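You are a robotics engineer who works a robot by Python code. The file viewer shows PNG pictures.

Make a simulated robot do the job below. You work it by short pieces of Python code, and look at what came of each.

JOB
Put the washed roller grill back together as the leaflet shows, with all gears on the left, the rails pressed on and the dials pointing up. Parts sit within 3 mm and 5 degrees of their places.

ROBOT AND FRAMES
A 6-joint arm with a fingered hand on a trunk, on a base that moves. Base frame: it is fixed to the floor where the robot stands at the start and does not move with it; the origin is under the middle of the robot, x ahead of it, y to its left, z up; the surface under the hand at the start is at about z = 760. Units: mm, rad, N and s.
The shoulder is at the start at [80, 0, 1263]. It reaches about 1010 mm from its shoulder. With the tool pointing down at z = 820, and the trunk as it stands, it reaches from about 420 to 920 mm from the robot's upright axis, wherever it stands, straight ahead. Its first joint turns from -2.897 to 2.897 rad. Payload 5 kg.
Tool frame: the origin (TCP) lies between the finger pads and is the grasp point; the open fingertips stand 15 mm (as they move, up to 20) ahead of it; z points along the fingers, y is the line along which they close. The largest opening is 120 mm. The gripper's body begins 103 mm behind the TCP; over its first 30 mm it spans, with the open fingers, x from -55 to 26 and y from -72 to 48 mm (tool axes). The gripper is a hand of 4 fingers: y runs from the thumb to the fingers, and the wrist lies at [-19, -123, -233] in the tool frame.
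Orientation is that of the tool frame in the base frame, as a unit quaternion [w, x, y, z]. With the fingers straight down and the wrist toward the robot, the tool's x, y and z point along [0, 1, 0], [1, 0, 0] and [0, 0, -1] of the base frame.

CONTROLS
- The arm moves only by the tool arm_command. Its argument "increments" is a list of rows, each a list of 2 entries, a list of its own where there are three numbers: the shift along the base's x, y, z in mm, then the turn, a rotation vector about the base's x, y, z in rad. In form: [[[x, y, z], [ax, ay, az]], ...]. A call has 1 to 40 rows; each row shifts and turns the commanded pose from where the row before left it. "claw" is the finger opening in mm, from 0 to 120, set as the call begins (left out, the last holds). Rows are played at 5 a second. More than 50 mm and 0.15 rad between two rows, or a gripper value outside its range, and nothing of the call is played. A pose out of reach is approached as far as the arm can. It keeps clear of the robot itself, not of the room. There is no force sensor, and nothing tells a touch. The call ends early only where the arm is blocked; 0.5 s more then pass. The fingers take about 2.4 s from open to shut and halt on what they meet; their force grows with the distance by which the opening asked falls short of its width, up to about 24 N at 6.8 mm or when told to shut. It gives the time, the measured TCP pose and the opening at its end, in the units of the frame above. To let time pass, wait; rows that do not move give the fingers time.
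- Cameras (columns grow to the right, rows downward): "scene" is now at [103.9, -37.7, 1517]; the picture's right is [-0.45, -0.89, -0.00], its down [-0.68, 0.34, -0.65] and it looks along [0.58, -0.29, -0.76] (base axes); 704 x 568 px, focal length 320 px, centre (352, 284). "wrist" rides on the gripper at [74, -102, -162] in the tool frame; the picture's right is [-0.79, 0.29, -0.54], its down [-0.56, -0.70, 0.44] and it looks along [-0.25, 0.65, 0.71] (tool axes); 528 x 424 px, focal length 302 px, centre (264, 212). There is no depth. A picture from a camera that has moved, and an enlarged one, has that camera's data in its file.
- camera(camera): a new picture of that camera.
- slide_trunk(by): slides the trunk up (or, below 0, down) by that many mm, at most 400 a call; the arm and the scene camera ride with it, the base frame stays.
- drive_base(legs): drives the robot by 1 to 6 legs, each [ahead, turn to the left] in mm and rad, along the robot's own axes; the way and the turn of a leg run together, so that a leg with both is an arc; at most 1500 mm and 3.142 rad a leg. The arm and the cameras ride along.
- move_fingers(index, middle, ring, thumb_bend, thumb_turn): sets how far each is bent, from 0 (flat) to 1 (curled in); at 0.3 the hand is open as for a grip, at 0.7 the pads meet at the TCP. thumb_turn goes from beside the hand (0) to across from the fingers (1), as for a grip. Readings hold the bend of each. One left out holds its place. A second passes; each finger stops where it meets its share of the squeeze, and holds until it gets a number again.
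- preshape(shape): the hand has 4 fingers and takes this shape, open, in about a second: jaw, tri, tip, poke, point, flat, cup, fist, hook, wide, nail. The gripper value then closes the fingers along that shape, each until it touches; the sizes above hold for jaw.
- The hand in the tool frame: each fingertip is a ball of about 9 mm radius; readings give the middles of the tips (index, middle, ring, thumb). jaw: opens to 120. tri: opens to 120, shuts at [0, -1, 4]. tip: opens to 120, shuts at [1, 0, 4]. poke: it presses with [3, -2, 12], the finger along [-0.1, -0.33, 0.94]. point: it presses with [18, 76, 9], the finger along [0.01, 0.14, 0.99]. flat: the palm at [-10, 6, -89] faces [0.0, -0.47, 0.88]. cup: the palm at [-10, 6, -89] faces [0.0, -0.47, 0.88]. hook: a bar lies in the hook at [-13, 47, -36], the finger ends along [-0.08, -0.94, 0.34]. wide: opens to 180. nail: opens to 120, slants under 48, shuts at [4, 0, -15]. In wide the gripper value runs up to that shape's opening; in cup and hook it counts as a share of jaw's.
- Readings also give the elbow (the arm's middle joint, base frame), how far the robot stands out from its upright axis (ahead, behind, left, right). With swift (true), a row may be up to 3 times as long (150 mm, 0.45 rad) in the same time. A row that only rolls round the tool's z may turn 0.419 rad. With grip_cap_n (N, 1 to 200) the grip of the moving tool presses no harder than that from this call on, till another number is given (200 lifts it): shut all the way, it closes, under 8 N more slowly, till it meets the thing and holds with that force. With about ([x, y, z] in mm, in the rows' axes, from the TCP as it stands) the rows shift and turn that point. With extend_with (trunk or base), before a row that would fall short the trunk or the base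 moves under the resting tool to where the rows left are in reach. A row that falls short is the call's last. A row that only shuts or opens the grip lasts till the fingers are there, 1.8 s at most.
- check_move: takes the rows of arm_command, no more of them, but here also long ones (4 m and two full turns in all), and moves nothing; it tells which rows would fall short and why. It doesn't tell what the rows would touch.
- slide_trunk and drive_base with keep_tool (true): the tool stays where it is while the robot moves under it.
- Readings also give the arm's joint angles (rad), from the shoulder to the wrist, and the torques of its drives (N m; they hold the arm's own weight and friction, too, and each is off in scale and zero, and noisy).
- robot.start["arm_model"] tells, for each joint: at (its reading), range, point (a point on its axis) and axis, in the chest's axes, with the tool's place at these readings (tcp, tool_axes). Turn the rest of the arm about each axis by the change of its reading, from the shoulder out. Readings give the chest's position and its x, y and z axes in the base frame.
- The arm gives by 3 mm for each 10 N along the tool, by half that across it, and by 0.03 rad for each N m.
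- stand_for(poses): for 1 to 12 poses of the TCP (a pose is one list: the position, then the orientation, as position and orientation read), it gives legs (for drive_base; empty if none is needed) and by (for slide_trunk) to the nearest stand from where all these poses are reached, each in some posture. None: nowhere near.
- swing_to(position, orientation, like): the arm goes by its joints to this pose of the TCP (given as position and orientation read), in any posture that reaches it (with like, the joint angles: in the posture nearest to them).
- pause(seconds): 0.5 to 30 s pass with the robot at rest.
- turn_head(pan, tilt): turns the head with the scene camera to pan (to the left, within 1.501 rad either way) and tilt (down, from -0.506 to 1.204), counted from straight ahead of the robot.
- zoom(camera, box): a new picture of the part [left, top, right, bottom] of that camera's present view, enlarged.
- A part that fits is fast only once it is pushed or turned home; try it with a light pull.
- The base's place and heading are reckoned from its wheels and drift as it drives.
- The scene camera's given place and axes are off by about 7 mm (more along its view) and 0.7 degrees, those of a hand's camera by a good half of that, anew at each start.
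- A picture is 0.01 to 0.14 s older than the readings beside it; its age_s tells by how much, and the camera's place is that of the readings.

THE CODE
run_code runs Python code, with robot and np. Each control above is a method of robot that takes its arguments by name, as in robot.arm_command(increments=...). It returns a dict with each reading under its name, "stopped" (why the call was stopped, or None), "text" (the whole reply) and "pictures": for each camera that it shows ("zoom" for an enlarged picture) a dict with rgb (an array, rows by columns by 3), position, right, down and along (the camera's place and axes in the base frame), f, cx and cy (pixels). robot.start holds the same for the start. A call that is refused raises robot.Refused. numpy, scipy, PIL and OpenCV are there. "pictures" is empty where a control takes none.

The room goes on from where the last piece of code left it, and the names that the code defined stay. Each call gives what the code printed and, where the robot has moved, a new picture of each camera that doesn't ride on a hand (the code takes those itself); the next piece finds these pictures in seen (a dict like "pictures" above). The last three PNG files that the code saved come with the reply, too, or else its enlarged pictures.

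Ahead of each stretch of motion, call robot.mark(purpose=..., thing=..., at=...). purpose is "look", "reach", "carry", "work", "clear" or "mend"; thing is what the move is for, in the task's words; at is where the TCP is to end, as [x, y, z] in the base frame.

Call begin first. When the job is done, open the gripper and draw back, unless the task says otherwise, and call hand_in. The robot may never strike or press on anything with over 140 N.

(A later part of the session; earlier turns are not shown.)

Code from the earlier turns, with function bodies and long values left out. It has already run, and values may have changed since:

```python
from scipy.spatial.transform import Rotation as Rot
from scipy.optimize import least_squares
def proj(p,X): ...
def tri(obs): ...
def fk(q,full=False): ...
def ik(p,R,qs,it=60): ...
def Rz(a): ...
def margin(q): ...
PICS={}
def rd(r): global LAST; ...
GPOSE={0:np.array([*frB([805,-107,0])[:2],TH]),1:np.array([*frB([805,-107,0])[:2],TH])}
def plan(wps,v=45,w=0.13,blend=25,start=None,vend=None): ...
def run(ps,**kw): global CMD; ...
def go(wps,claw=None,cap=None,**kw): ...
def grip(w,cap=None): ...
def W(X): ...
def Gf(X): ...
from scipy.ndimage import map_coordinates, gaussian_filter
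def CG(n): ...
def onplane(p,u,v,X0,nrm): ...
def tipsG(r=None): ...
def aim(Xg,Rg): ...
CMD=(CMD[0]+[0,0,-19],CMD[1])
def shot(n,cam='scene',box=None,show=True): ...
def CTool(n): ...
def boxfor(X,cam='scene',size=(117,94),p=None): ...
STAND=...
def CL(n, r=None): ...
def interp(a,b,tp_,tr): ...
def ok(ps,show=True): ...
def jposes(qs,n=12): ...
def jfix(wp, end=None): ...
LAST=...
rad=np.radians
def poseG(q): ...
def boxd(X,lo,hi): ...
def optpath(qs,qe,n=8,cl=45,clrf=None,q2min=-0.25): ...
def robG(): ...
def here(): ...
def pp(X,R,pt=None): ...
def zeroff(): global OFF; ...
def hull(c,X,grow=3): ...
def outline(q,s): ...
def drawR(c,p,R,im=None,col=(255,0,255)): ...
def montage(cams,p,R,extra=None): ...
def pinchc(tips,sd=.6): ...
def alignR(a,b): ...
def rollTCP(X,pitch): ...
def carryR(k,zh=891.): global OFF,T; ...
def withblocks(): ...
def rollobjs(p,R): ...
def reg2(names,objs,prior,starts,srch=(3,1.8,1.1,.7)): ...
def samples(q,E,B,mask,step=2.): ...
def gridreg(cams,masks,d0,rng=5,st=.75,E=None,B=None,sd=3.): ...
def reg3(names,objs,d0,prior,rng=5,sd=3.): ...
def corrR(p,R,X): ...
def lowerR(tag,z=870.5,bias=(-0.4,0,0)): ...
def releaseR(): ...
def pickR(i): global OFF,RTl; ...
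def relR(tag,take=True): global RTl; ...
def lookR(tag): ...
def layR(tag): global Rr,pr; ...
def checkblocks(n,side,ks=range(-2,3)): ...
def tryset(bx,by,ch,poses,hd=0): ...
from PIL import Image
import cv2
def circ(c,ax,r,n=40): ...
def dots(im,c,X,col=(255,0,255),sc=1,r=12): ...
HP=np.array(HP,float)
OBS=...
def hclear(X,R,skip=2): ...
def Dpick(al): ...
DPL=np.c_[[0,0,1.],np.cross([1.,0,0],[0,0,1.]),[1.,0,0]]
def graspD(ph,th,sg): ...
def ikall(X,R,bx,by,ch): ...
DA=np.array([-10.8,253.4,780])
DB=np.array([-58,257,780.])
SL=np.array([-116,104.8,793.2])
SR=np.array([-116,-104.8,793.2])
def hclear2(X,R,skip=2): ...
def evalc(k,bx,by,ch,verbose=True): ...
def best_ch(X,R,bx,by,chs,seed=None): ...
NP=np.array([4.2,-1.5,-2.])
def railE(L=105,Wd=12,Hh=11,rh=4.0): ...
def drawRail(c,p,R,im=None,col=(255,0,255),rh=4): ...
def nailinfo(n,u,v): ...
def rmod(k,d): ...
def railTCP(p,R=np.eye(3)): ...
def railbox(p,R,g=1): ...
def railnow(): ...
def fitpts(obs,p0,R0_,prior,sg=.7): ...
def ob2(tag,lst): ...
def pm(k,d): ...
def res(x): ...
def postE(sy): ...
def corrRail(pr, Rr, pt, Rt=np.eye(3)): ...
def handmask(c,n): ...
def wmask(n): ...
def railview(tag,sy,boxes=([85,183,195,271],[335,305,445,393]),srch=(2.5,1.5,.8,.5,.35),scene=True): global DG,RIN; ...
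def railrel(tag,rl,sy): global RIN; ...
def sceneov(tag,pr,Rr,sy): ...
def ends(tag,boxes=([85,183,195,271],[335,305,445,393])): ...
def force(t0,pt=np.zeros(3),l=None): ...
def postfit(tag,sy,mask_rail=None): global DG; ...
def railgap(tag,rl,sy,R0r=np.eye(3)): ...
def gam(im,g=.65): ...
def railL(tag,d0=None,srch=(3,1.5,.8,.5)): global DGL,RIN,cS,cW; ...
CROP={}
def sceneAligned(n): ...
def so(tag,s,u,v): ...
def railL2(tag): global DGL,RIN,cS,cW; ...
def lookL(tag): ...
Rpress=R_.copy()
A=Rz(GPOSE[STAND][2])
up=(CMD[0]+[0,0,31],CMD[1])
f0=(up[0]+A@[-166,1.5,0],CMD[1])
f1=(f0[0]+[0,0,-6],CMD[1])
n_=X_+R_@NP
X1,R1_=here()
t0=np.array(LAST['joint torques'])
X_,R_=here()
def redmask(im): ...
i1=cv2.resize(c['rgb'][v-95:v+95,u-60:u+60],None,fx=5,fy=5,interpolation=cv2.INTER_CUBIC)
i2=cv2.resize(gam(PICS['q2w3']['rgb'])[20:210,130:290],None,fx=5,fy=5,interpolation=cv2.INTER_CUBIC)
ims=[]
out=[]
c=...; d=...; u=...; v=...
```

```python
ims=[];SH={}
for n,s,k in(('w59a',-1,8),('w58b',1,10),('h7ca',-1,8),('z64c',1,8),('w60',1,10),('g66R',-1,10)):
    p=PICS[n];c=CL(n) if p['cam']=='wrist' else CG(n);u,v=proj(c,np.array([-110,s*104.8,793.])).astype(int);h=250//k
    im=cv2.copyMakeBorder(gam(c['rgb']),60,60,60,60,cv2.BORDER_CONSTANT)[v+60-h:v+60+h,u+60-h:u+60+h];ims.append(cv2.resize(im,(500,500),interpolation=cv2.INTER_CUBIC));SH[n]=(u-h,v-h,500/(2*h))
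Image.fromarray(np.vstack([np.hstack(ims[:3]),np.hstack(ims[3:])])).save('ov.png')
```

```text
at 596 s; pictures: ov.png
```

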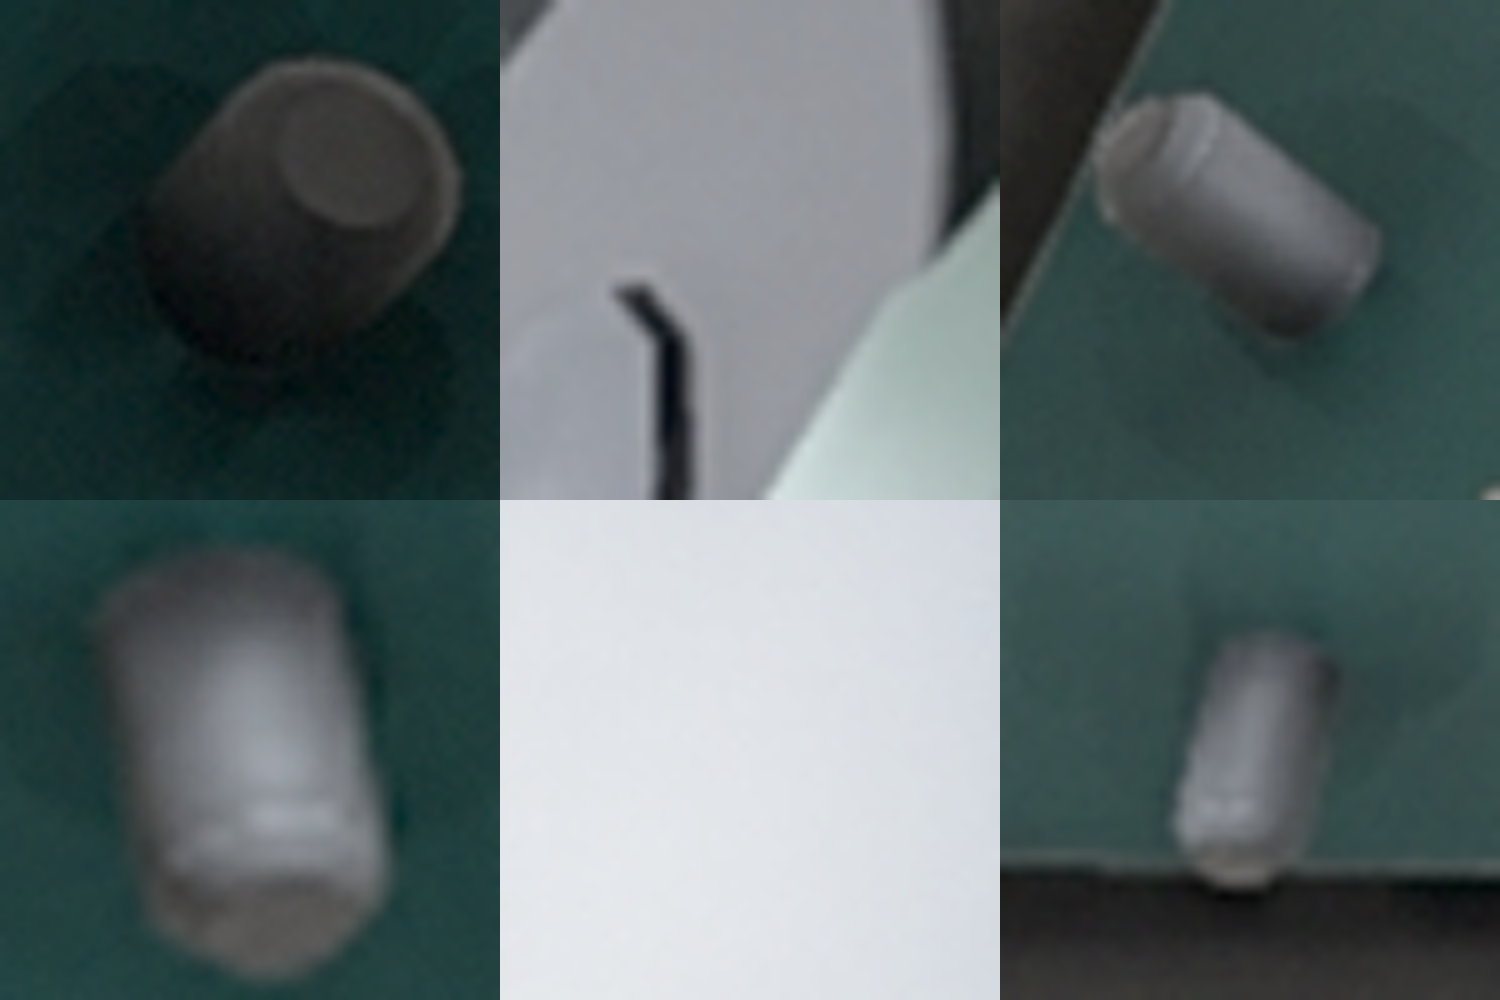

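```python
from scipy.spatial import ConvexHull
from scipy import ndimage as ndi
DR,DH=14.7,19.5
AN=np.linspace(0,2*np.pi,48,endpoint=False)
def dialpts(r=None,h=None):   # frame: x pointer, z inward axis, origin at the middle of the back
    r=DR if r is None else r;h=DH if h is None else h
    return np.concatenate([np.c_[rr*np.cos(AN),rr*np.sin(AN),np.full(48,z)] for rr,z in((r,0),(r,-h+1.6),(r-.5,-h+.6),(r-1.8,-h))])
def redness(im):
    g=gaussian_filter(im.astype(float),(.6,.6,0));return (g[...,0]-np.maximum(g[...,1],g[...,2]))/(g[...,0]+12)
def dialcontour(c,p,R,thr=.40,grow=4):
    rd_=redness(c['rgb']);m=rd_>thr;reg=hull(c,dialpts()@R.T+p,3);k=int(grow*c['f']/((p-c['position'])@c['along']));reg=cv2.dilate(reg.astype(np.uint8),np.ones((2*k+1,2*k+1),np.uint8))>0
    lab,n=ndi.label(m&reg);sz=ndi.sum(m&reg,lab,range(1,n+1));m=np.isin(lab,1+np.where(sz>.08*sz.max())[0]);m=ndi.binary_fill_holes(ndi.binary_closing(m,iterations=2))
    big=cv2.resize(gaussian_filter(m.astype(np.float32),.8),None,fx=4,fy=4,interpolation=cv2.INTER_CUBIC)>.5
    cs,_=cv2.findContours(big.astype(np.uint8),cv2.RETR_EXTERNAL,cv2.CHAIN_APPROX_NONE);P=(np.concatenate(cs)[:,0]+.5)/4
    H,Wd=m.shape;P=P[(P[:,0]>2)&(P[:,1]>2)&(P[:,0]<Wd-2)&(P[:,1]<H-2)];return P[::max(1,len(P)//120)],m
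def sildist(c,X,P):
    eq=ConvexHull(proj(c,X)).equations;return (P@eq[:,:2].T+eq[:,2]).max(1)*((X.mean(0)-c['position'])@c['along'])/c['f']
def pointer(c,p,R):
    face=circ([0,0,-DH],np.array([0,0,1.]),DR-.8)@R.T+p;reg=hull(c,face,1);g=c['rgb'].astype(float);rd_=redness(c['rgb']);lum=g.min(2)
    red=reg&(rd_>.4);base=np.median(lum[red]);wm=reg&(rd_<.25)&(lum>base*1.25)
    lab,n=ndi.label(wm)
    if n==0: return None
    best=None
    for i in range(1,n+1):
        vv,uu=np.where(lab==i)
        if len(vv)<15: continue
        X=np.array([(onplane(c,u+.5,v+.5,p-R[:,2]*(DH+.2),R[:,2])-p)@R for u,v in zip(uu[::max(1,len(uu)//300)],vv[::max(1,len(uu)//300)])])[:,:2];m=X.mean(0);w,V=np.linalg.eigh(np.cov((X-m).T));d=V[:,1]*np.sign(V[:,1]@m)
        sc=abs(np.linalg.norm(m)-7.5)+abs(np.sqrt(12*w[0])-2.5)+abs(np.sqrt(12*w[1])-11)*.3
        if best is None or sc<best[0]: best=(sc,m,np.degrees(np.arctan2(d[1],d[0])),np.sqrt(12*w),np.array([uu.mean()+.5,vv.mean()+.5]))
    return best
for nm,c,D,al in(('A wrist',CL('q2w3'),DA+[-2,1,-12],180),('A wrist',CL('q2w5'),DA+[-2,1,-12],180),('A scene',CG('d0'),DA-[0,0,10],180),('B scene',CG('d0'),DB-[0,0,10],-90)):
    R=Dpick(al);P,m=dialcontour(c,D,R);z=D[2]
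    s=least_squares(lambda x:sildist(c,dialpts(x[2],x[3])@R.T+[x[0],x[1],z],P),[D[0],D[1],DR,DH],loss='cauchy',f_scale=.3);print(nm,np.round(s.x,2),np.median(abs(s.fun)).round(2),pointer(c,np.r_[s.x[:2],z],R))
```

```text
A wrist [-12.46 254.34  14.76  18.72] 0.06 (np.float64(0.1674357521425313), array([7.51, 0.1 ]), np.float64(-0.3359179236110384), array([ 2.52, 10.54]), array([239.82,  89.72]))
A wrist [-12.07 254.89  14.76  18.83] 0.06 (np.float64(0.12488046832109569), array([7.5 , 0.04]), np.float64(-0.442454084382226), array([ 2.51, 10.64]), array([254.05,  64.11]))
A scene [-10.42 254.05  14.54  19.66] 0.09 (np.float64(0.3834723368935984), array([ 7.38, -0.21]), np.float64(0.16506020464255644), array([ 2.54, 10.26]), array([352.55, 245.12]))
B scene [-64.03 256.15  14.57  19.58] 0.08 (np.float64(0.2514942907038559), array([7.42, 0.35]), np.float64(0.5651377201428794), array([ 2.49, 10.42]), array([364.05, 327.35]))
at 596 s; pictures: none, as the robot has not moved
```

```python
DR,DH=14.7,19.2
DA=np.array([-10.4,254.0,784.5]);DB=np.array([-64.0,256.2,784.5])
ct=CTool('q2w3')
for nm,(u,v),xx in(('mid DIP disc',(351,245),-3),('mid DIP low',(332,278),-8)): print(nm,np.round(onplane(ct,u,v,np.array([xx,0,0.]),np.array([1.,0,0])),1))
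x,y,h=robG()
def ikall2(X,R,ch):
    Rb=Rz(rad(h));return [q for q in ikall(Rb.T@(np.array(X,float)-[x,y,0]),Rb.T@R,0,0,ch) if q[5]<0]
def fmt(qs): return ' '.join('%.2f%s'%(margin(q),np.round(q[[3,4,5,6]],1).tolist()) for q in qs) or '--'
for ch in(1200,1300,1350,1400,1440,1470):
    print('chest',ch)
    for th in(10,15,20):
        g=graspD(180,th,1);print('  th',th,'A',fmt(ikall2(DA,Dpick(180)@g,ch)),'| B',fmt(ikall2(DB,Dpick(-90)@g,ch)),'| L',fmt(ikall2(SL+[-8,0,0],DPL@g,ch)),'| R',fmt(ikall2(SR+[-8,0,0],DPL@g,ch)))
    g=graspD(195,50,-1);print('  A50',fmt(ikall2(DA,Dpick(180)@g,ch)),'| L',fmt(ikall2(SL,DPL@g,ch)),'| R',fmt(ikall2(SR,DPL@g,ch)))
```

```text
mid DIP disc [ -3.    4.  -37.1]
mid DIP low [ -8.    3.2 -24.3]
chest 1200
  th 10 A -- | B 0.29[2.3, 0.2, -1.7, 0.0] | L 0.25[2.0, 1.5, -1.7, -2.8] | R 0.12[1.5, 1.5, -1.9, -2.9]
  th 15 A -- | B 0.30[2.3, 0.3, -1.7, 0.1] | L 0.32[2.1, 1.4, -1.7, -2.6] | R --
  th 20 A -- | B 0.32[2.2, 0.4, -1.7, 0.1] | L 0.29[2.1, 1.3, -1.7, -2.5] | R --
  A50 0.37[2.2, 0.6, -1.3, -1.7] | L -- | R 0.39[2.2, 0.1, -1.5, 1.1]
chest 1300
  th 10 A -- | B 0.48[2.1, 0.2, -1.4, -0.0] | L -- | R --
  th 15 A 0.15[1.7, -0.7, -1.9, 1.7] | B 0.50[2.1, 0.3, -1.4, -0.0] | L -- | R --
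  th 20 A 0.22[1.8, -0.7, -1.8, 1.8] | B 0.53[2.0, 0.4, -1.4, -0.1] | L 0.17[1.8, 1.3, -1.6, -2.8] | R --
  A50 0.59[2.0, 0.7, -1.1, -1.9] | L -- | R 0.59[2.0, 0.1, -1.2, 1.1]
chest 1350
  th 10 A 0.20[1.6, -0.7, -1.8, 1.8] | B 0.59[2.0, 0.2, -1.3, -0.1] | L -- | R --
  th 15 A 0.26[1.6, -0.7, -1.7, 1.8] | B 0.62[1.9, 0.3, -1.3, -0.1] | L -- | R --
  th 20 A 0.32[1.7, -0.7, -1.7, 1.9] | B 0.65[1.9, 0.4, -1.3, -0.1] | L -- | R --
  A50 0.73[1.8, 0.7, -0.9, -2.0] | L -- | R 0.71[1.9, 0.1, -1.1, 1.1]
chest 1400
  th 10 A 0.31[1.4, -0.7, -1.7, 1.8] | B 0.73[1.8, 0.2, -1.1, -0.1] | L -- | R 0.26[0.6, 1.3, -1.8, 2.7]
  th 15 A 0.37[1.5, -0.7, -1.6, 1.9] | B 0.75[1.8, 0.3, -1.1, -0.1] | L -- | R 0.18[0.7, 1.3, -1.7, 2.8]
  th 20 A 0.43[1.5, -0.7, -1.6, 2.0] | B 0.78[1.8, 0.5, -1.1, -0.2] | L -- | R --
  A50 0.87[1.7, 0.8, -0.8, -2.1] | L -- | R 0.85[1.7, 0.1, -0.9, 1.0]
chest 1440
  th 10 A 0.40[1.3, -0.7, -1.6, 1.9] | B 0.84[1.7, 0.3, -1.0, -0.1] | L 0.19[1.2, 1.4, -1.6, 2.8] | R --
  th 15 A 0.46[1.4, -0.7, -1.5, 2.0] | B 0.87[1.7, 0.4, -1.0, -0.2] | L -- | R --
  th 20 A 0.52[1.4, -0.7, -1.5, 2.1] | B 0.90[1.7, 0.5, -1.0, -0.2] | L -- | R 0.26[0.5, 1.2, -1.7, 2.7]
  A50 0.74[1.5, 0.9, -0.8, -2.3] | L -- | R 0.98[1.6, 0.1, -0.8, 1.0]
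chest 1470
  th 10 A 0.48[1.2, -0.7, -1.5, 2.0] | B 0.94[1.6, 0.3, -0.9, -0.2] | L 0.30[1.0, 1.4, -1.5, 2.7] | R --
  th 15 A 0.53[1.3, -0.7, -1.5, 2.0] | B 0.97[1.6, 0.4, -0.9, -0.2] | L 0.17[1.1, 1.4, -1.5, 2.8] | R --
  th 20 A 0.59[1.3, -0.7, -1.4, 2.1] | B 1.00[1.6, 0.5, -1.0, -0.3] | L -- | R --
  A50 0.63[1.4, 1.0, -0.7, -2.4] | L -- | R 1.08[1.5, 0.1, -0.7, 1.0]
at 596 s; pictures: none, as the robot has not moved
```

```python
robot.mark(purpose='clear',thing='rail',at=(CMD[0]+[0,0,45]).tolist())
r=go([(CMD[0]+[0,0,48],CMD[1])],claw=30,cap=16,v=14,w=.02)
zeroff();TP=np.array([.8,-1.,4.2]);gB=graspD(180,10,1);RgB=Dpick(-89.6)@gB;print(np.round(RgB,2))
tg=pp([DB[0]-3,DB[1]+2,813],RgB,TP)
robot.mark(purpose='reach',thing='dial',at=tg[0].tolist())
r=robot.preshape(shape='tip');rd(r)
mid=pp([DB[0]+8,DB[1]-5,915],RgB,TP);mid=(mid[0],interp(CMD,tg,.5,.85)[1])
ps=plan([mid,pp([DB[0]-3,DB[1]+2,850],RgB,TP),tg],v=30,w=0.14,blend=20);assert ok(ps)
print([round(hclear(Gf(p),Rz(-GPOSE[STAND][2])@R)) for p,R in ps])
r=run(ps,claw=34.)
X_,R_=here();print(X_+R_@TP)
shot('b1w','wrist');shot('b1z','wrist',box=[180,190,312,296])
```

```text
rows 6 bad [] min margin 0.21 max step 0.03 elbow z 1089 q end [ 0.36  0.29  0.    1.62  0.71 -1.8  -1.87]
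stopped None t 597.6 pos [783.6, -234.8, 937.7] w 29.1 q [0.372, 0.288, 0.0, 1.623, 0.716, -1.794, -1.874]
  err [-2.35 -3.34 -2.43] [ 4.7 -5.1 -9. ] tips [[2.6, 24.1, -13.7], [-12.5, -4.0, -56.2], [-33.2, -8.4, -66.9], [2.7, -25.1, -16.4]]
[[-0.01  1.   -0.  ]
 [ 0.98  0.01  0.17]
 [ 0.17  0.   -0.98]]
stopped None t 598.5 pos [783.6, -234.7, 937.6] w 108.5 q [0.372, 0.288, 0.0, 1.623, 0.717, -1.794, -1.874]
rows 17 bad [] min margin 0.23 max step 0.17 elbow z 1060 q end [ 0.08 -0.1   0.    1.74  0.26 -1.01 -0.14]
every row is in reach
[63, 58, 54, 51, 48, 46, 47, 51, 57, 62, 55, 37, 32, 30, 27, 23, 22]
stopped None t 602.3 pos [767.6, -119.8, 814.5] w 34.6 q [0.077, -0.108, 0.0, 1.733, 0.253, -1.004, -0.136]
  err [-1.73 -1.6  -1.8 ] [-2.1 -0.6 -7. ] tips [[1.2, 26.5, 4.6], [-11.4, -4.7, -55.4], [-33.1, -8.5, -64.5], [0.0, -27.5, 3.3]]
[-68.24 255.73 810.5 ]
at 602 s; pictures: scene, b1w.png, b1z.png
```

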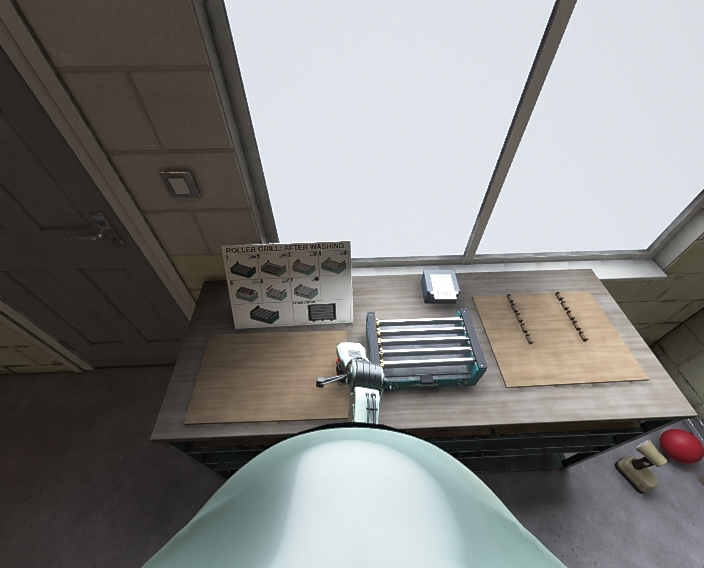

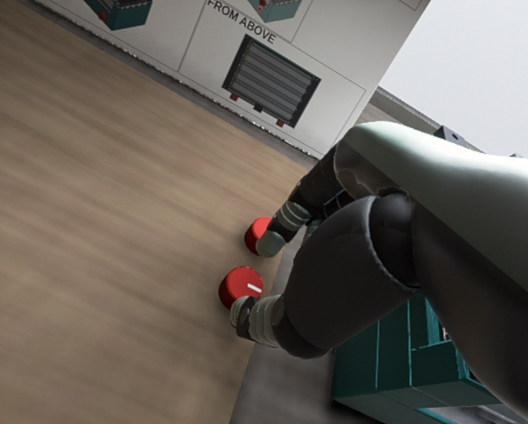

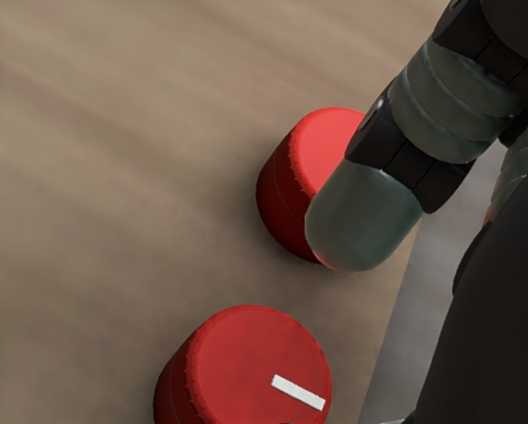

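```python
def pointer(c,p,R):
    face=circ([0,0,-DH],np.array([0,0,1.]),DR-.8)@R.T+p;reg=hull(c,face,1);g=c['rgb'].astype(float);rd_=redness(c['rgb']);lum=g.min(2)
    red=reg&(rd_>.4)
    if red.sum()<10: return None
    base=np.median(lum[red]);wm=reg&(rd_<.25)&(lum>base*1.25);lab,n=ndi.label(wm);best=None
    for i in range(1,n+1):
        vv,uu=np.where(lab==i)
        if len(vv)<15: continue
        st=max(1,len(uu)//500);X=np.array([(onplane(c,u,v,p-R[:,2]*(DH+.2),R[:,2])-p)@R for u,v in zip(uu[::st],vv[::st])])[:,:2];m=X.mean(0);w,V=np.linalg.eigh(np.cov((X-m).T));d=V[:,1]*np.sign(V[:,1]@m)
        sc=abs(np.linalg.norm(m)-7.5)+abs(np.sqrt(12*w[0])-2.5)+abs(np.sqrt(12*w[1])-10.6)*.3
        if best is None or sc<best[0]: best=(round(sc,2),np.round(m,2),round(np.degrees(np.arctan2(d[1],d[0])),2),np.round(np.sqrt(12*w),1),np.array([uu.mean()+.5,vv.mean()+.5]))
    return best
def fitdial(cams,p0,R0d,prior,mask=None,usep=True,grow=4,quiet=False):
    Ps=[dialcontour(c,p0,R0d,grow=grow)[0] for c in cams];D=dialpts();x=np.zeros(6)
    pose=lambda x:(p0+x[:3],Rot.from_rotvec(x[3:]).as_matrix()@R0d);pt=[None]*len(cams)
    for f in(1.5,.6,.25,.12):
        def res(x):
            p,R=pose(x);o=[]
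            for c,P,q in zip(cams,Ps,pt):
                e=sildist(c,D@R.T+p,P);o.append(np.sign(e)*np.sqrt(np.log1p((e/f)**2))*f/.25*np.where(e>0,1,.7))
                if q is not None:
                    X=(onplane(c,q[4][0]-.5,q[4][1]-.5,p-R[:,2]*(DH+.2),R[:,2])-p)@R;o.append((X[:2]-[7.5,0])/.06)
                    dw=q[5];o.append([np.degrees(np.arctan2(dw@R[:,1],dw@R[:,0]))/.5])
            return np.concatenate(o+[x/prior])
        s=least_squares(res,x,x_scale=[1,1,1,.03,.03,.03]);x=s.x;p,R=pose(x)
        if usep:
            pt=[]
            for c in cams:
                q=pointer(c,p,R);pt.append(q+(R@[np.cos(rad(q[2])),np.sin(rad(q[2])),0],) if q is not None and q[0]<(2 if f>.5 else 1) else None)
    ims=[]
    for c,P in zip(cams,Ps):
        e=sildist(c,D@R.T+p,P);u,v=proj(c,p-R[:,2]*DH/2);k=26*c['f']/((p-c['position'])@c['along']);sc=260/k
        M=np.array([[sc,0,260-(u-.5)*sc-.5],[0,sc,260-(v-.5)*sc-.5]]);im=cv2.warpAffine(gam(c['rgb'],.8),M,(520,520),flags=cv2.INTER_CUBIC);cc_=dict(c);cc_['f']=c['f']*sc;cc_['cx']=(c['cx']-u)*sc+260;cc_['cy']=(c['cy']-v)*sc+260
        dots(im,cc_,D[[*range(96)]]@R.T+p,(0,255,255),r=18);dots(im,cc_,np.array([[t,0,-DH-.2] for t in np.arange(2.2,13,1.3)])@R.T+p,(0,0,255),r=22);ims.append(im)
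        if not quiet: print('   inl',(abs(e)<.3).mean().round(2),end=' ')
    if not quiet: print('ptr',[None if q is None else q[:4] for q in pt],'sd',np.round(np.sqrt(np.diag(np.linalg.inv(s.jac.T@s.jac)))*[1,1,1,57,57,57],2))
    return p,R,ims
shot('b1y','wrist',box=[195,205,327,311+0],show=False);shot('b1x','wrist',box=[200,250,288,321],show=False)
pB,RB_,i1=fitdial([CL('b1x')],np.array([-67,257.5,769.]),Dpick(-89.6),np.array([4,4,1.5,.002,.002,.03]))
pA,RA_,i2=fitdial([CL('b1z')],np.array([-13,255.,pB[2]]),Dpick(180),np.array([4,4,.2,.002,.002,.002]),usep=False)
print(pB,np.degrees(np.arctan2(RB_[1,0],RB_[0,0])),pA,np.round(tipsG(),1));Image.fromarray(np.hstack(i1+i2)).save('ov.png')
```

```text
inl 0.69 ptr [(np.float64(0.14), array([ 7.46, -0.05]), np.float64(0.68), array([ 2.4, 10.6]))] sd [0.24 0.11 0.46 0.11 0.11 0.4 ]
   inl 0.61 ptr [None] sd [0.16 0.06 0.2  0.11 0.11 0.11]
[-65.22 257.77 769.32] -90.29059965719682 [-11.74 255.43 769.31] [[-40.7 256.2 810.2]
 [-72.  233.5 867.1]
 [-75.8 210.5 872.3]
 [-94.7 254.8 811.2]]
at 602 s; pictures: ov.png
```

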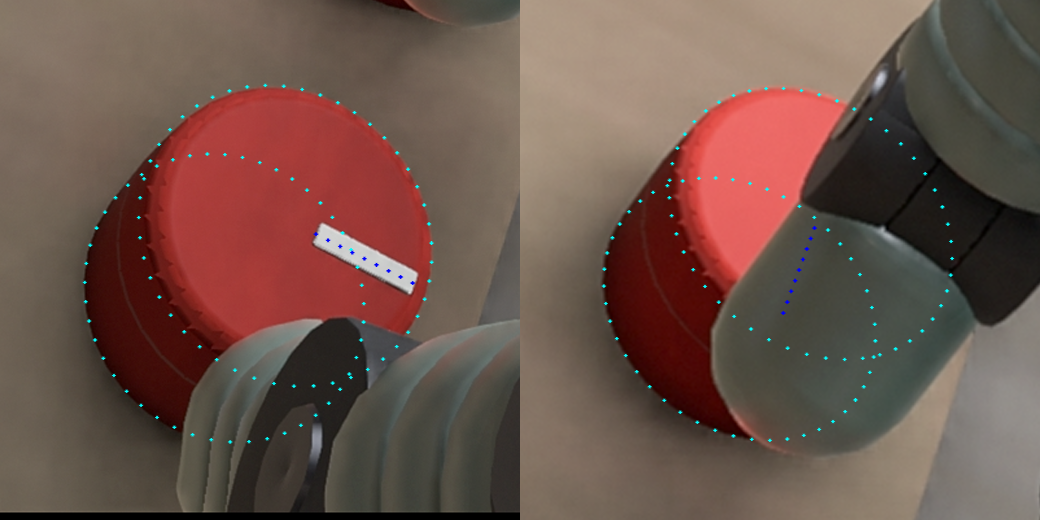

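```python
t0=np.array(LAST['joint torques'])
r=go([(CMD[0]+A@[1.3,2.2,-5],CMD[1]),(CMD[0]+A@[1.3,2.2,-26],CMD[1])],v=5,w=.02,blend=2)
X_,R_=here();print(X_+R_@TP,np.round(tipsG(),1)[[0,3]],force(t0,TP))
shot('b2x','wrist',box=[210,215,320,303]);shot('b2w','wrist')
```

```text
rows 8 bad [] min margin 0.84 max step 0.01 elbow z 1060 q end [ 0.07 -0.1   0.    1.65  0.27 -0.94 -0.16]
stopped None t 604.1 pos [771.8, -120.0, 788.6] w 34.6 q [0.072, -0.096, 0.0, 1.646, 0.262, -0.932, -0.152]
  err [ 0.5  -3.42 -1.7 ] [-2.1 -0.6 -7. ] tips [[1.2, 26.5, 4.6], [-11.4, -4.7, -55.4], [-33.1, -8.5, -64.5], [0.0, -27.5, 3.3]]
[-64.23 256.97 784.6 ] [[-36.7 257.4 784.3]
 [-90.7 256.  785.3]] [-0.4  0.2  0.6]
at 604 s; pictures: scene, b2x.png, b2w.png
```

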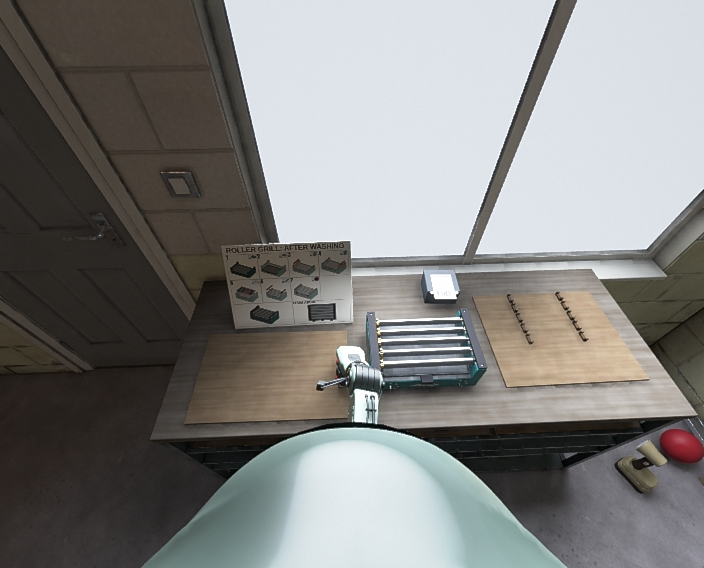

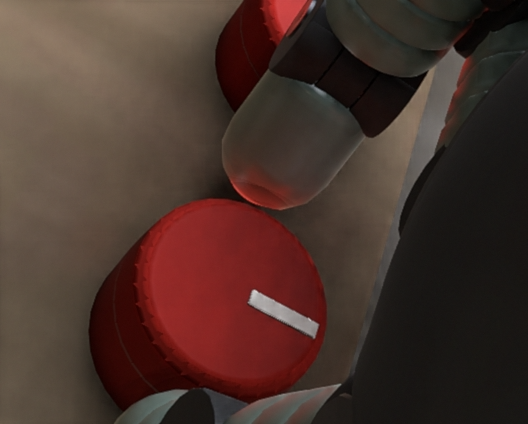

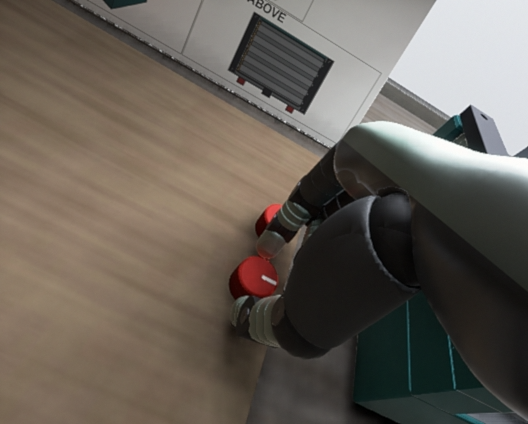

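```python
pB2,RB2,i1=fitdial([CL('b2x')],pB,RB_,np.array([3,3,1.,.002,.002,.02]));X_,R_=here();d=pB2+[0,0,14.3]-(X_+R_@TP);print(pB2,d)
assert abs(d).max()<3
r=go([(CMD[0]+A@(d*[.6,1,1]),CMD[1])],v=2,w=.02);X_,R_=here();print(X_+R_@TP,force(t0,TP))
r=grip(0,16)
robot.mark(purpose='carry',thing='dial',at=W([-119,104.8,793.2]).tolist())
assert 20<LAST['width']<31
r=go([(CMD[0]+[0,0,30],CMD[1])],v=9,w=.02)
shot('b3x','wrist',box=[212,235,300,306],show=False);X_,R_=here()
pD,RD_,i2=fitdial([CL('b3x')],X_+R_@TP-[0,0,14.5],RB2,np.array([1.5,1.5,2,.08,.08,.05]))
DIN=(R_.T@(pD-X_),R_.T@RD_);print(DIN[0],np.round(np.degrees(Rot.from_matrix(RD_@RB2.T).as_rotvec()),1));Image.fromarray(np.hstack(i1+i2)).save('ov.png')
```

```text
inl 0.55 ptr [(np.float64(0.07), array([ 7.5 , -0.05]), np.float64(0.4), array([ 2.4, 10.6]))] sd [0.26 0.13 0.46 0.11 0.11 0.4 ]
[-64.61 257.71 768.9 ] [-0.38  0.74 -1.4 ]
rows 3 bad [] min margin 0.91 max step 0.00 elbow z 1060 q end [ 0.07 -0.1   0.    1.65  0.27 -0.93 -0.15]
stopped None t 604.8 pos [771.8, -117.7, 786.8] w 34.6 q [0.068, -0.098, 0.0, 1.642, 0.26, -0.927, -0.15]
  err [ 0.47 -1.9  -2.1 ] [-3.3  1.1 -6.9] tips [[1.2, 26.5, 4.6], [-11.4, -4.7, -55.4], [-33.1, -8.5, -64.5], [0.0, -27.5, 3.3]]
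[-65.01 259.13 782.8 ] [-1.7 -0.1  1.8]
stopped None t 606.1 pos [770.1, -118.0, 787.9] w 25.7 q [0.068, -0.099, 0.0, 1.646, 0.26, -0.927, -0.15]
  err [-1.23 -2.2  -1.  ] [-3.3  1.1 -6.9] tips [[2.1, 21.0, 4.1], [-11.7, -5.4, -62.7], [-33.2, -8.2, -72.2], [-0.3, -21.8, 3.5]]
rows 6 bad [] min margin 0.82 max step 0.02 elbow z 1060 q end [ 0.07 -0.1   0.    1.74  0.25 -1.02 -0.13]
stopped None t 607.8 pos [769.6, -118.5, 817.0] w 26.3 q [0.068, -0.108, 0.0, 1.74, 0.246, -1.011, -0.124]
  err [-1.73 -2.7  -1.9 ] [-3.3  1.1 -6.9] tips [[2.0, 20.2, 4.5], [-11.1, -4.6, -69.1], [-33.2, -6.7, -78.3], [-0.3, -21.8, 3.5]]
   inl 0.6 ptr [(np.float64(0.03), array([7.5, 0. ]), np.float64(0.08), array([ 2.5, 10.6]))] sd [0.35 0.12 0.54 0.57 0.64 0.48]
[-2.02  0.08 18.43] [ 0.6  1.8 -0.2]
at 608 s; pictures: scene, ov.png
```

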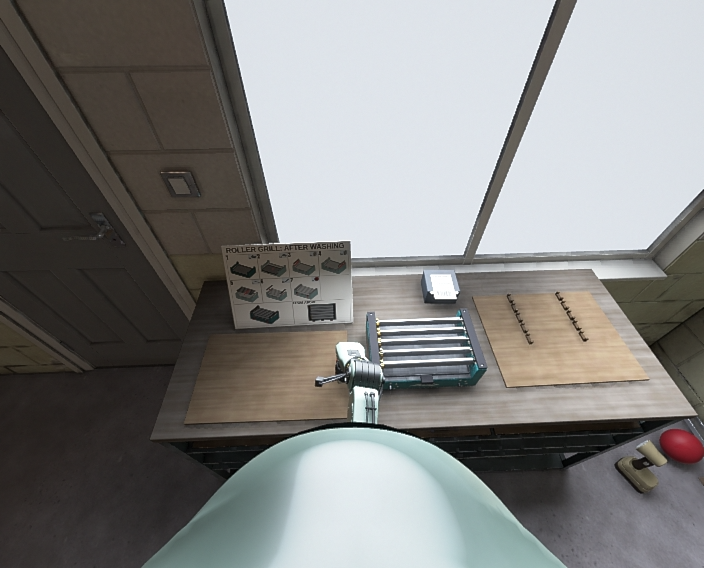

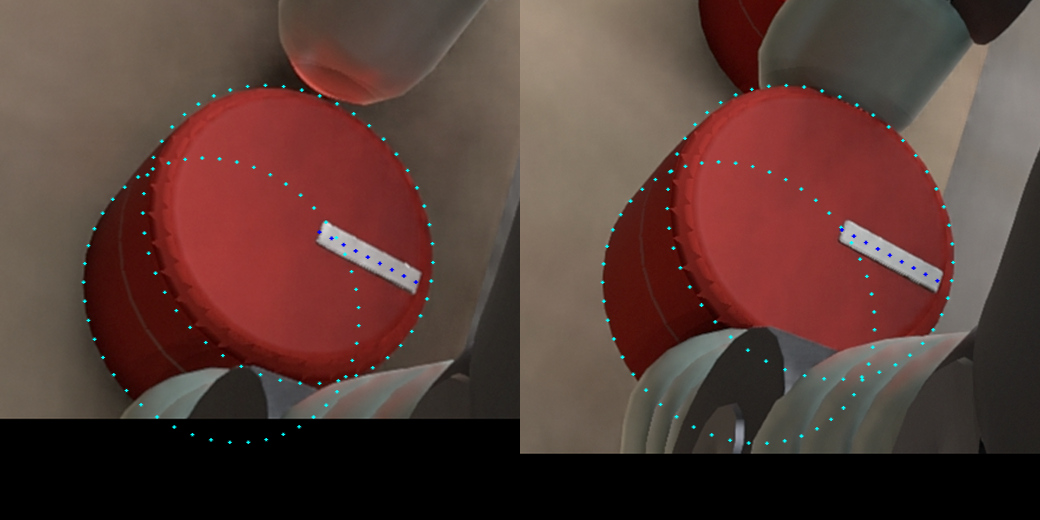

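```python
def dialTCP(p,R=DPL):
    Rt=R@DIN[1].T;return aim(np.array(p,float)-Rt@DIN[0],Rt)
def dialnow():
    X_,R_=here();return X_+R_@DIN[0],R_@DIN[1]
OBS2=OBS+[((-26,239,700),(5,270,790))]
HP2=np.r_[HP,[[0,0,9,18]]]
def clrD(q):
    X,R=poseG(q);P=X+HP2[:,:3]@R.T;return np.min([boxd(P,lo,hi)-HP2[:,3] for lo,hi in OBS2],axis=0)
def ikW(pose,seed):
    cp=np.array(LAST['chest position']);cR=np.array(LAST['chest axes']).T;return ik(cR.T@(pose[0]-cp),cR.T@pose[1],seed)
zeroff();hov=dialTCP([-114-3-34,105.8,793.2+8])
qe,e=ikW(hov,[.9,.1,0,1.,1.4,-1.5,2.7]);print(qe,e,margin(qe),clrD(qe).min())
for xx in(-130,-117,-105):
    q_,e=ikW(dialTCP([xx,105.8,793.2]),qe);print(xx,q_,round(margin(q_),2),np.round(clrD(q_)))
Q=optpath(np.array(LAST['joint angles']),qe,n=8,cl=28,clrf=clrD,q2min=-.2)
for q in Q: print(np.round(q,2),np.round(poseG(q)[0]),round(clrD(q).min()))
```

```text
[ 1.06 -0.05  0.    1.11  1.34 -1.69  2.68] 1.5965136592642478e-06 0.31598985952666614 -68.65514679852947
-130 [ 1.   -0.01  0.    1.04  1.37 -1.63  2.66] 0.34 [-74. -77. -44. -55. -10. -23. -19. -24. -47. -42.   8.  47.  17.  56.  17.  56.  26.  65.  52.  89.  70. -90.]
-117 [ 0.96  0.    0.    1.02  1.39 -1.6   2.67] 0.34 [ -87.  -90.  -57.  -68.  -23.  -36.  -32.  -37.  -60.  -55.   -5.   35.    4.   43.    4.   43.   13.   52.   39.   76.   57. -103.]
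-105 [ 0.93  0.02  0.    1.    1.41 -1.57  2.67] 0.33 [ -99. -102.  -69.  -80.  -35.  -48.  -44.  -49.  -72.  -67.  -17.   23.   -8.   32.   -8.   31.    1.   40.   27.   64.   45. -115.]
[ 0.07 -0.11  0.    1.74  0.25 -1.01 -0.12] [ -86. -357.  650.] -140
[ 0.12 -0.06  0.    2.03  0.48 -1.22  0.25] [ -52. -310.  816.] 27
[ 0.16 -0.09  0.    2.14  0.65 -1.42  0.6 ] [ -98. -277.  860.] 68
[ 0.19 -0.12  0.    2.16  0.82 -1.59  0.95] [-144. -250.  877.] 56
[ 0.2  -0.15  0.    2.12  0.98 -1.72  1.3 ] [-185. -227.  883.] 41
[ 0.21 -0.17  0.    2.02  1.14 -1.83  1.63] [-216. -214.  870.] 28
[ 0.27 -0.21  0.    1.78  1.25 -1.89  1.96] [-240. -221.  807.] 27
[ 0.49 -0.22  0.    1.33  1.21 -1.89  2.27] [-278. -259.  665.] 27
[ 0.78 -0.2   0.    1.13  1.22 -1.86  2.5 ] [-273. -316.  615.] 27
[ 1.06 -0.05  0.    1.11  1.34 -1.69  2.68] [-178. -516.  635.] -69
at 608 s; pictures: none, as the robot has not moved
```

```python
cp=np.array(LAST['chest position']);cR=np.array(LAST['chest axes']).T
for xx in(-151,-130,-117,-105):
    q_,e=ikW(dialTCP([xx,105.8,793.2]),qe);print(xx,q_,round(margin(q_),2),np.round(clrD(q_)))
Q=optpath(np.array(LAST['joint angles']),qe,n=8,cl=28,clrf=clrD,q2min=-.2)
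for q in Q: print(np.round(q,2),np.round(poseG(q)[0]),round(clrD(q).min()),np.round(Gf(cp+cR@fk(q,True)[2][3])),np.round(Gf(cp+cR@fk(q,True)[2][5])))
```

```text
-151 [ 1.06 -0.04  0.    1.07  1.34 -1.68  2.65] 0.32 [ 19.  21.  19.  23.  21.  28.  39.  64.  61.  37.  82. 109.  82. 110.  45.  82.  47.  84.  93. 132.  90.  11.]
-130 [ 1.   -0.01  0.    1.04  1.37 -1.63  2.66] 0.34 [ 19.  21.  19.  23.  18.  27.  39.  64.  59.  37.  76.  97.  75.  97.  30.  64.  31.  66.  76. 113.  69.  11.]
-117 [ 0.96  0.    0.    1.02  1.39 -1.6   2.67] 0.34 [ 19.  19.  19.  23.  18.  27.  39.  64.  46.  37.  74.  90.  73.  91.  23.  53.  23.  55.  66. 102.  56.   5.]
-105 [ 0.93  0.02  0.    1.    1.41 -1.57  2.67] 0.33 [ 7.  7. 19. 23. 18. 27. 39. 55. 34. 37. 74. 86. 72. 86. 21. 44. 20. 45. 58. 92. 44. -7.]
[ 0.07 -0.11  0.    1.74  0.25 -1.01 -0.12] [-67. 258. 816.] 18 [-529.  238. 1060.] [-190.  199. 1043.]
[ 0.07 -0.15  0.    1.82  0.32 -1.2   0.27] [-111.  297.  830.] 28 [-547.  240. 1061.] [-207.  199. 1056.]
[ 0.14 -0.2   0.    1.85  0.4  -1.38  0.66] [-160.  309.  830.] 28 [-567.  246. 1063.] [-231.  182. 1050.]
[ 0.26 -0.2   0.    1.84  0.47 -1.5   1.02] [-165.  291.  838.] 28 [-565.  251. 1063.] [-239.  147. 1047.]
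[ 0.4  -0.19  0.    1.8   0.57 -1.6   1.36] [-162.  265.  845.] 31 [-558.  254. 1062.] [-249.  107. 1038.]
[ 0.53 -0.17  0.    1.74  0.7  -1.68  1.67] [-158.  235.  849.] 30 [-548.  254. 1061.] [-264.   67. 1023.]
[ 0.67 -0.14  0.    1.64  0.85 -1.73  1.95] [-155.  204.  851.] 28 [-538.  250. 1061.] [-285.   28.  999.]
[ 0.81 -0.12  0.    1.51  1.02 -1.75  2.21] [-156.  172.  844.] 28 [-530.  244. 1060.] [-315.   -3.  961.]
[ 0.94 -0.09  0.    1.32  1.18 -1.73  2.46] [-161.  139.  826.] 28 [-522.  235. 1060.] [-352.  -21.  911.]
[ 1.06 -0.05  0.    1.11  1.34 -1.69  2.68] [-170.  105.  801.] 19 [-516.  223. 1061.] [-392.  -25.  860.]
at 608 s; pictures: none, as the robot has not moved
```

```python
wp=jfix(jposes(Q,n=3),end=hov)
ps=plan(wp,v=35,w=0.13,blend=5);assert ok(ps);print(len(ps))
r=run(ps)
p_,R_d=dialnow();print(p_,np.round(np.degrees(Rot.from_matrix(R_d@DPL.T).as_rotvec()),1))
shot('b4w','wrist');shot('b4s',box=boxfor([-130,105,795]))
```

```text
rows 37 bad [] min margin 0.26 max step 0.11 elbow z 1060 q end [ 1.06 -0.05  0.    1.11  1.34 -1.69  2.68]
every row is in reach
37
stopped None t 615.5 pos [617.2, -226.1, 800.8] w 25.5 q [1.066, -0.052, 0.0, 1.1, 1.339, -1.696, 2.681]
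  err [-3.12 -0.74 -0.67] [ 6.4  0.2 -3. ] tips [[1.0, 20.9, 5.1], [-11.3, -3.5, -70.2], [-33.0, -5.6, -78.3], [0.1, -21.4, 3.7]]
[-153.86  103.61  799.79] [ 0.3  0.1 -0.2]
at 616 s; pictures: scene, b4w.png, b4s.png
```

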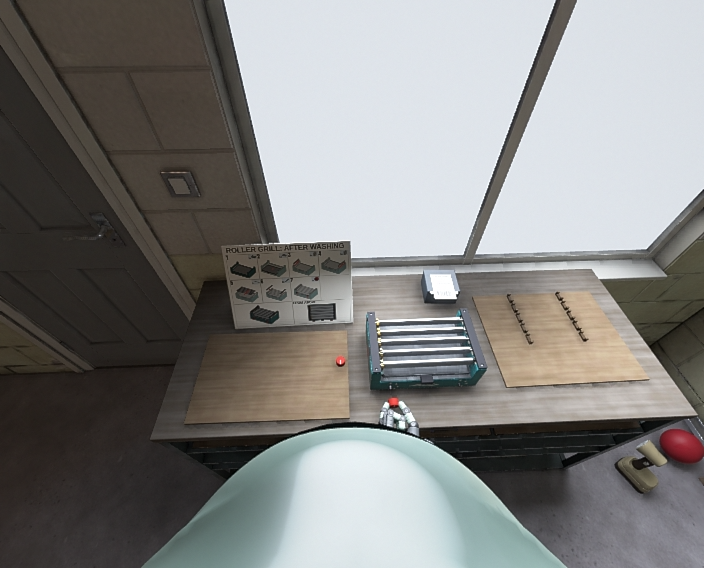

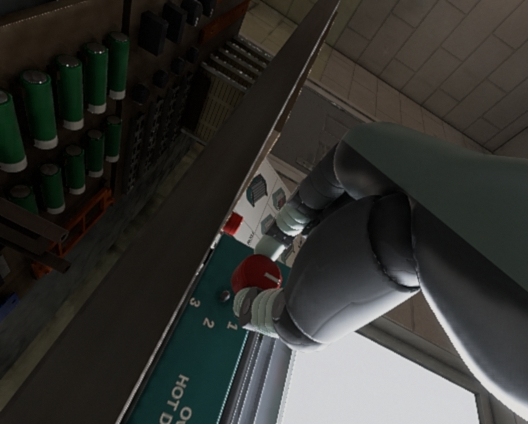

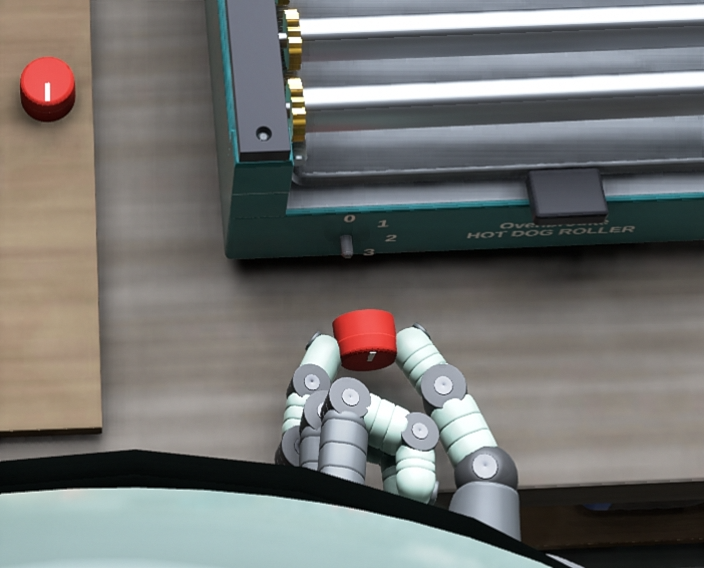

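```python
def dialview(tag,sy,wb=[204,243,292,314],pr=(1.,1.,1.,.06,.06,.03)):
    global DIN,cSd,cWd
    shot(tag+'x','wrist',box=wb,show=False);shot(tag+'s',box=boxfor([-125,sy*105,795]),show=False)
    p,R=dialnow();cWd=CL(tag+'x');cWd['rgb']=gam(cWd['rgb'],.75)
    pD,RD_,i1=fitdial([cWd],p,R,np.array(pr),grow=2)
    X_,R_=here();DIN=(R_.T@(pD-X_),R_.T@RD_)
    cSd=CG(tag+'s');i2=[]
    try:
        pS,RS_,i2=fitdial([cSd],pD+[2.5,-1,0],RD_,np.array([4,4,.1,.02,.02,.05]),usep=False)
        sh=proj(cSd,pS)-proj(cSd,pD);cSd['cx']+=sh[0];cSd['cy']+=sh[1];print('   scene-wrist',np.round(pS-pD,1),'rot',np.round(np.degrees(Rot.from_matrix(RS_@DPL.T).as_rotvec()),1))
    except Exception as e: print('scene fit failed',e)
    print('dial',np.round(pD,2),'rot',np.round(np.degrees(Rot.from_matrix(RD_@DPL.T).as_rotvec()),1),'DIN',np.round(DIN[0],2))
    Image.fromarray(np.hstack(i1+i2)).save('ov2.png')
    ims=[]
    for c,k,nm in((cWd,2,'w'),(cSd,8,'s')):
        u,v=proj(c,np.array([-117,sy*104.8+1,793.])).astype(int);hh=320//k
        ims.append(cv2.resize(cv2.copyMakeBorder(gam(c['rgb'],.8),200,200,200,200,cv2.BORDER_CONSTANT)[v+200-hh:v+200+hh,u+200-hh:u+200+hh],None,fx=k,fy=k,interpolation=cv2.INTER_CUBIC));CROP[tag,nm]=(u-hh,v-hh,k)
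    Image.fromarray(np.hstack(ims)).save('ov.png');return pD,RD_
def cuv(tag,nm,u,v):
    a,b,k=CROP[tag,nm];return a+(u%640+.5)/k,b+(v+.5)/k
pD,RD_=dialview('b5',1)
```

```text
inl 0.62 ptr [(np.float64(0.33), array([ 7.49, -0.01]), np.float64(0.25), array([ 2.8, 10.8]))] sd [0.55 0.4  0.13 0.48 0.63 0.65]
   inl 0.69 ptr [None] sd [0.07 0.1  0.1  1.13 0.34 0.51]
   scene-wrist [ 2.7 -1.1  0. ] rot [3.4 0.  0.9]
dial [-153.16  103.6   800.19] rot [ 3.3 -0.3 -2.1] DIN [-2.53  0.05 19.06]
at 616 s; pictures: ov2.png, ov.png
```

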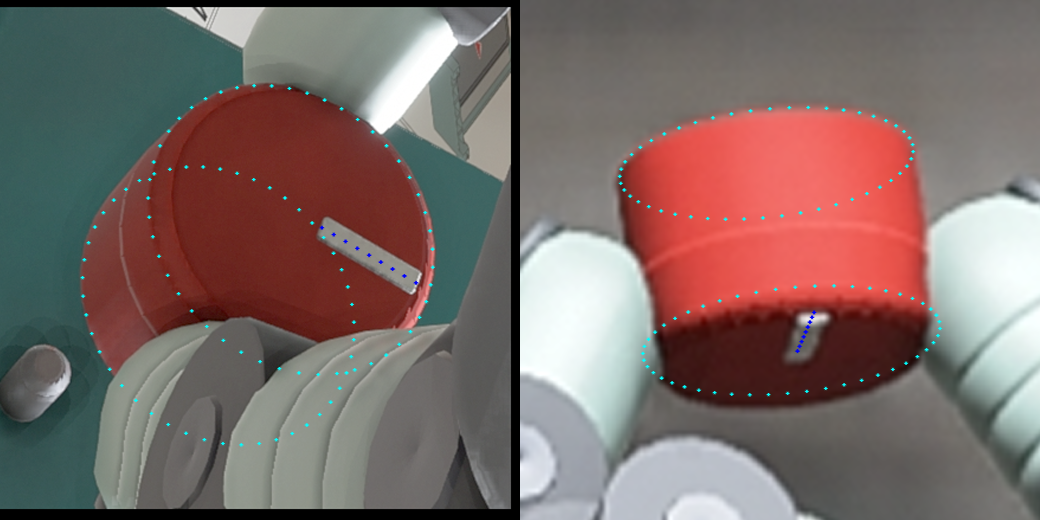

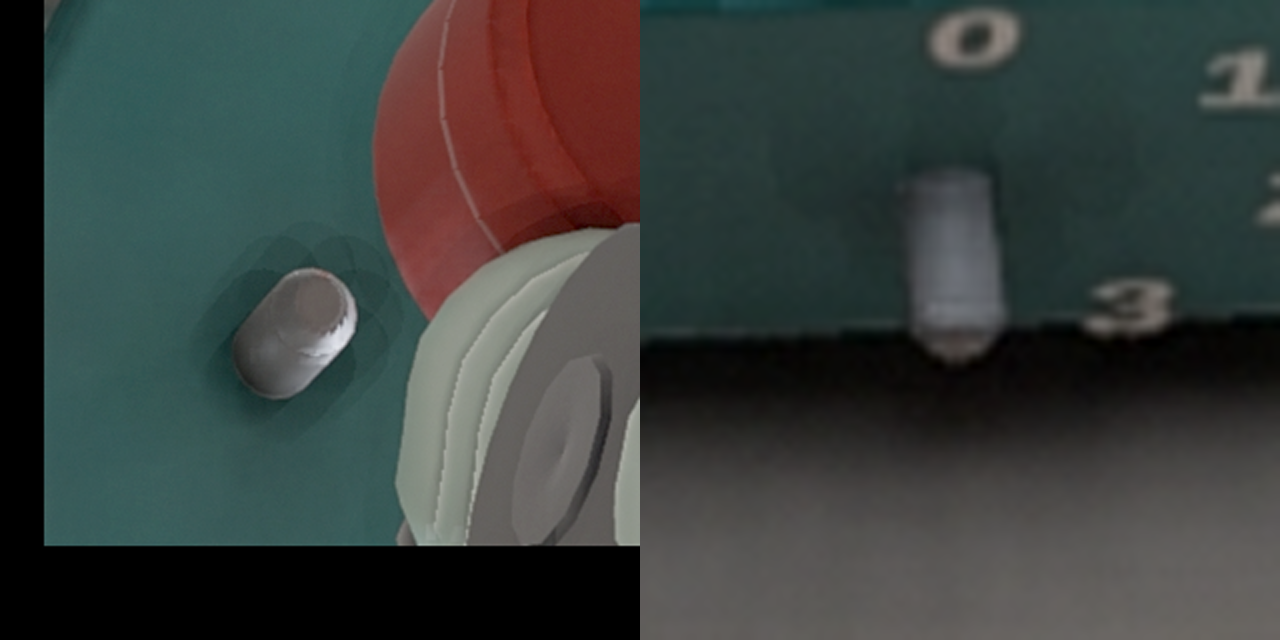

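```python
def shaftpts(tip):
    ex=np.array([1.,0,0]);return [circ(tip,ex,1.9,16),circ(tip+[1.3,0,0],ex,3,24),circ(tip+[10.2,0,0],ex,3,24)]
def shaftfit(tag,uw,us):
    tip,e=tri([(cWd,*cuv(tag,'w',*uw)),(cSd,*cuv(tag,'s',*us))]);print('tip',np.round(tip,2),np.round(e,2))
    im=np.array(Image.open('ov.png'))
    for c,nm,off in((cWd,'w',0),(cSd,'s',640)):
        a,b,k=CROP[tag,nm]
        for X in shaftpts(tip):
            for u in (proj(c,X)-[a,b])*k+[off,0]: cv2.circle(im,tuple(((u-.5)*16).astype(int)),20,(255,255,0),-1,cv2.LINE_AA,4)
    Image.fromarray(im).save('ov.png');return tip
tip=shaftfit('b5',(315,301),(957,349))
print(proj(cSd,tip)-proj(cSd,tip+[10,0,0]),proj(cSd,pD-[10,0,0])-proj(cSd,pD))
def jointdial(pD,RD_):
    Pw=dialcontour(cWd,pD,RD_,grow=2)[0];Ps=dialcontour(cSd,pD,RD_,grow=2)[0];D=dialpts();q=pointer(cWd,pD,RD_);dw=RD_@[np.cos(rad(q[2])),np.sin(rad(q[2])),0]
    def res(x):
        p=pD+x[:3];R=Rot.from_rotvec(x[3:6]).as_matrix()@RD_;o=[];c2=dict(cSd);c2['cx']=cSd['cx']+x[6];c2['cy']=cSd['cy']+x[7]
        for c,P,f in((cWd,Pw,.12),(c2,Ps,.2)):
            e=sildist(c,D@R.T+p,P);o.append(np.sign(e)*np.sqrt(np.log1p((e/f)**2))*np.where(e>0,1,.7)*.5)
        X=(onplane(cWd,q[4][0]-.5,q[4][1]-.5,p-R[:,2]*(DH+.2),R[:,2])-p)@R;o.append((X[:2]-[7.5,0])/.1);o.append([np.degrees(np.arctan2(dw@R[:,1],dw@R[:,0]))/.5])
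        return np.concatenate(o+[x[:3]/1.,x[3:6]/.1])
    s=least_squares(res,np.zeros(8),x_scale=[1,1,1,.03,.03,.03,1,1]);x=s.x;R=Rot.from_rotvec(x[3:6]).as_matrix()@RD_
    print('joint',np.round(pD+x[:3],2),np.round(np.degrees(Rot.from_matrix(R@DPL.T).as_rotvec()),1),np.round(x[6:],2));return pD+x[:3],R,x[6:]
pJ,RJ,sh=jointdial(pD,RD_)
```

```text
tip [-118.17  106.34  792.  ] [0.04 0.04]
[ 2.36 19.37] [ 2.57 20.69]
joint [-152.96  103.89  800.2 ] [ 3.3 -0.1 -1.5] [1.01 0.42]
at 616 s; pictures: ov.png
```

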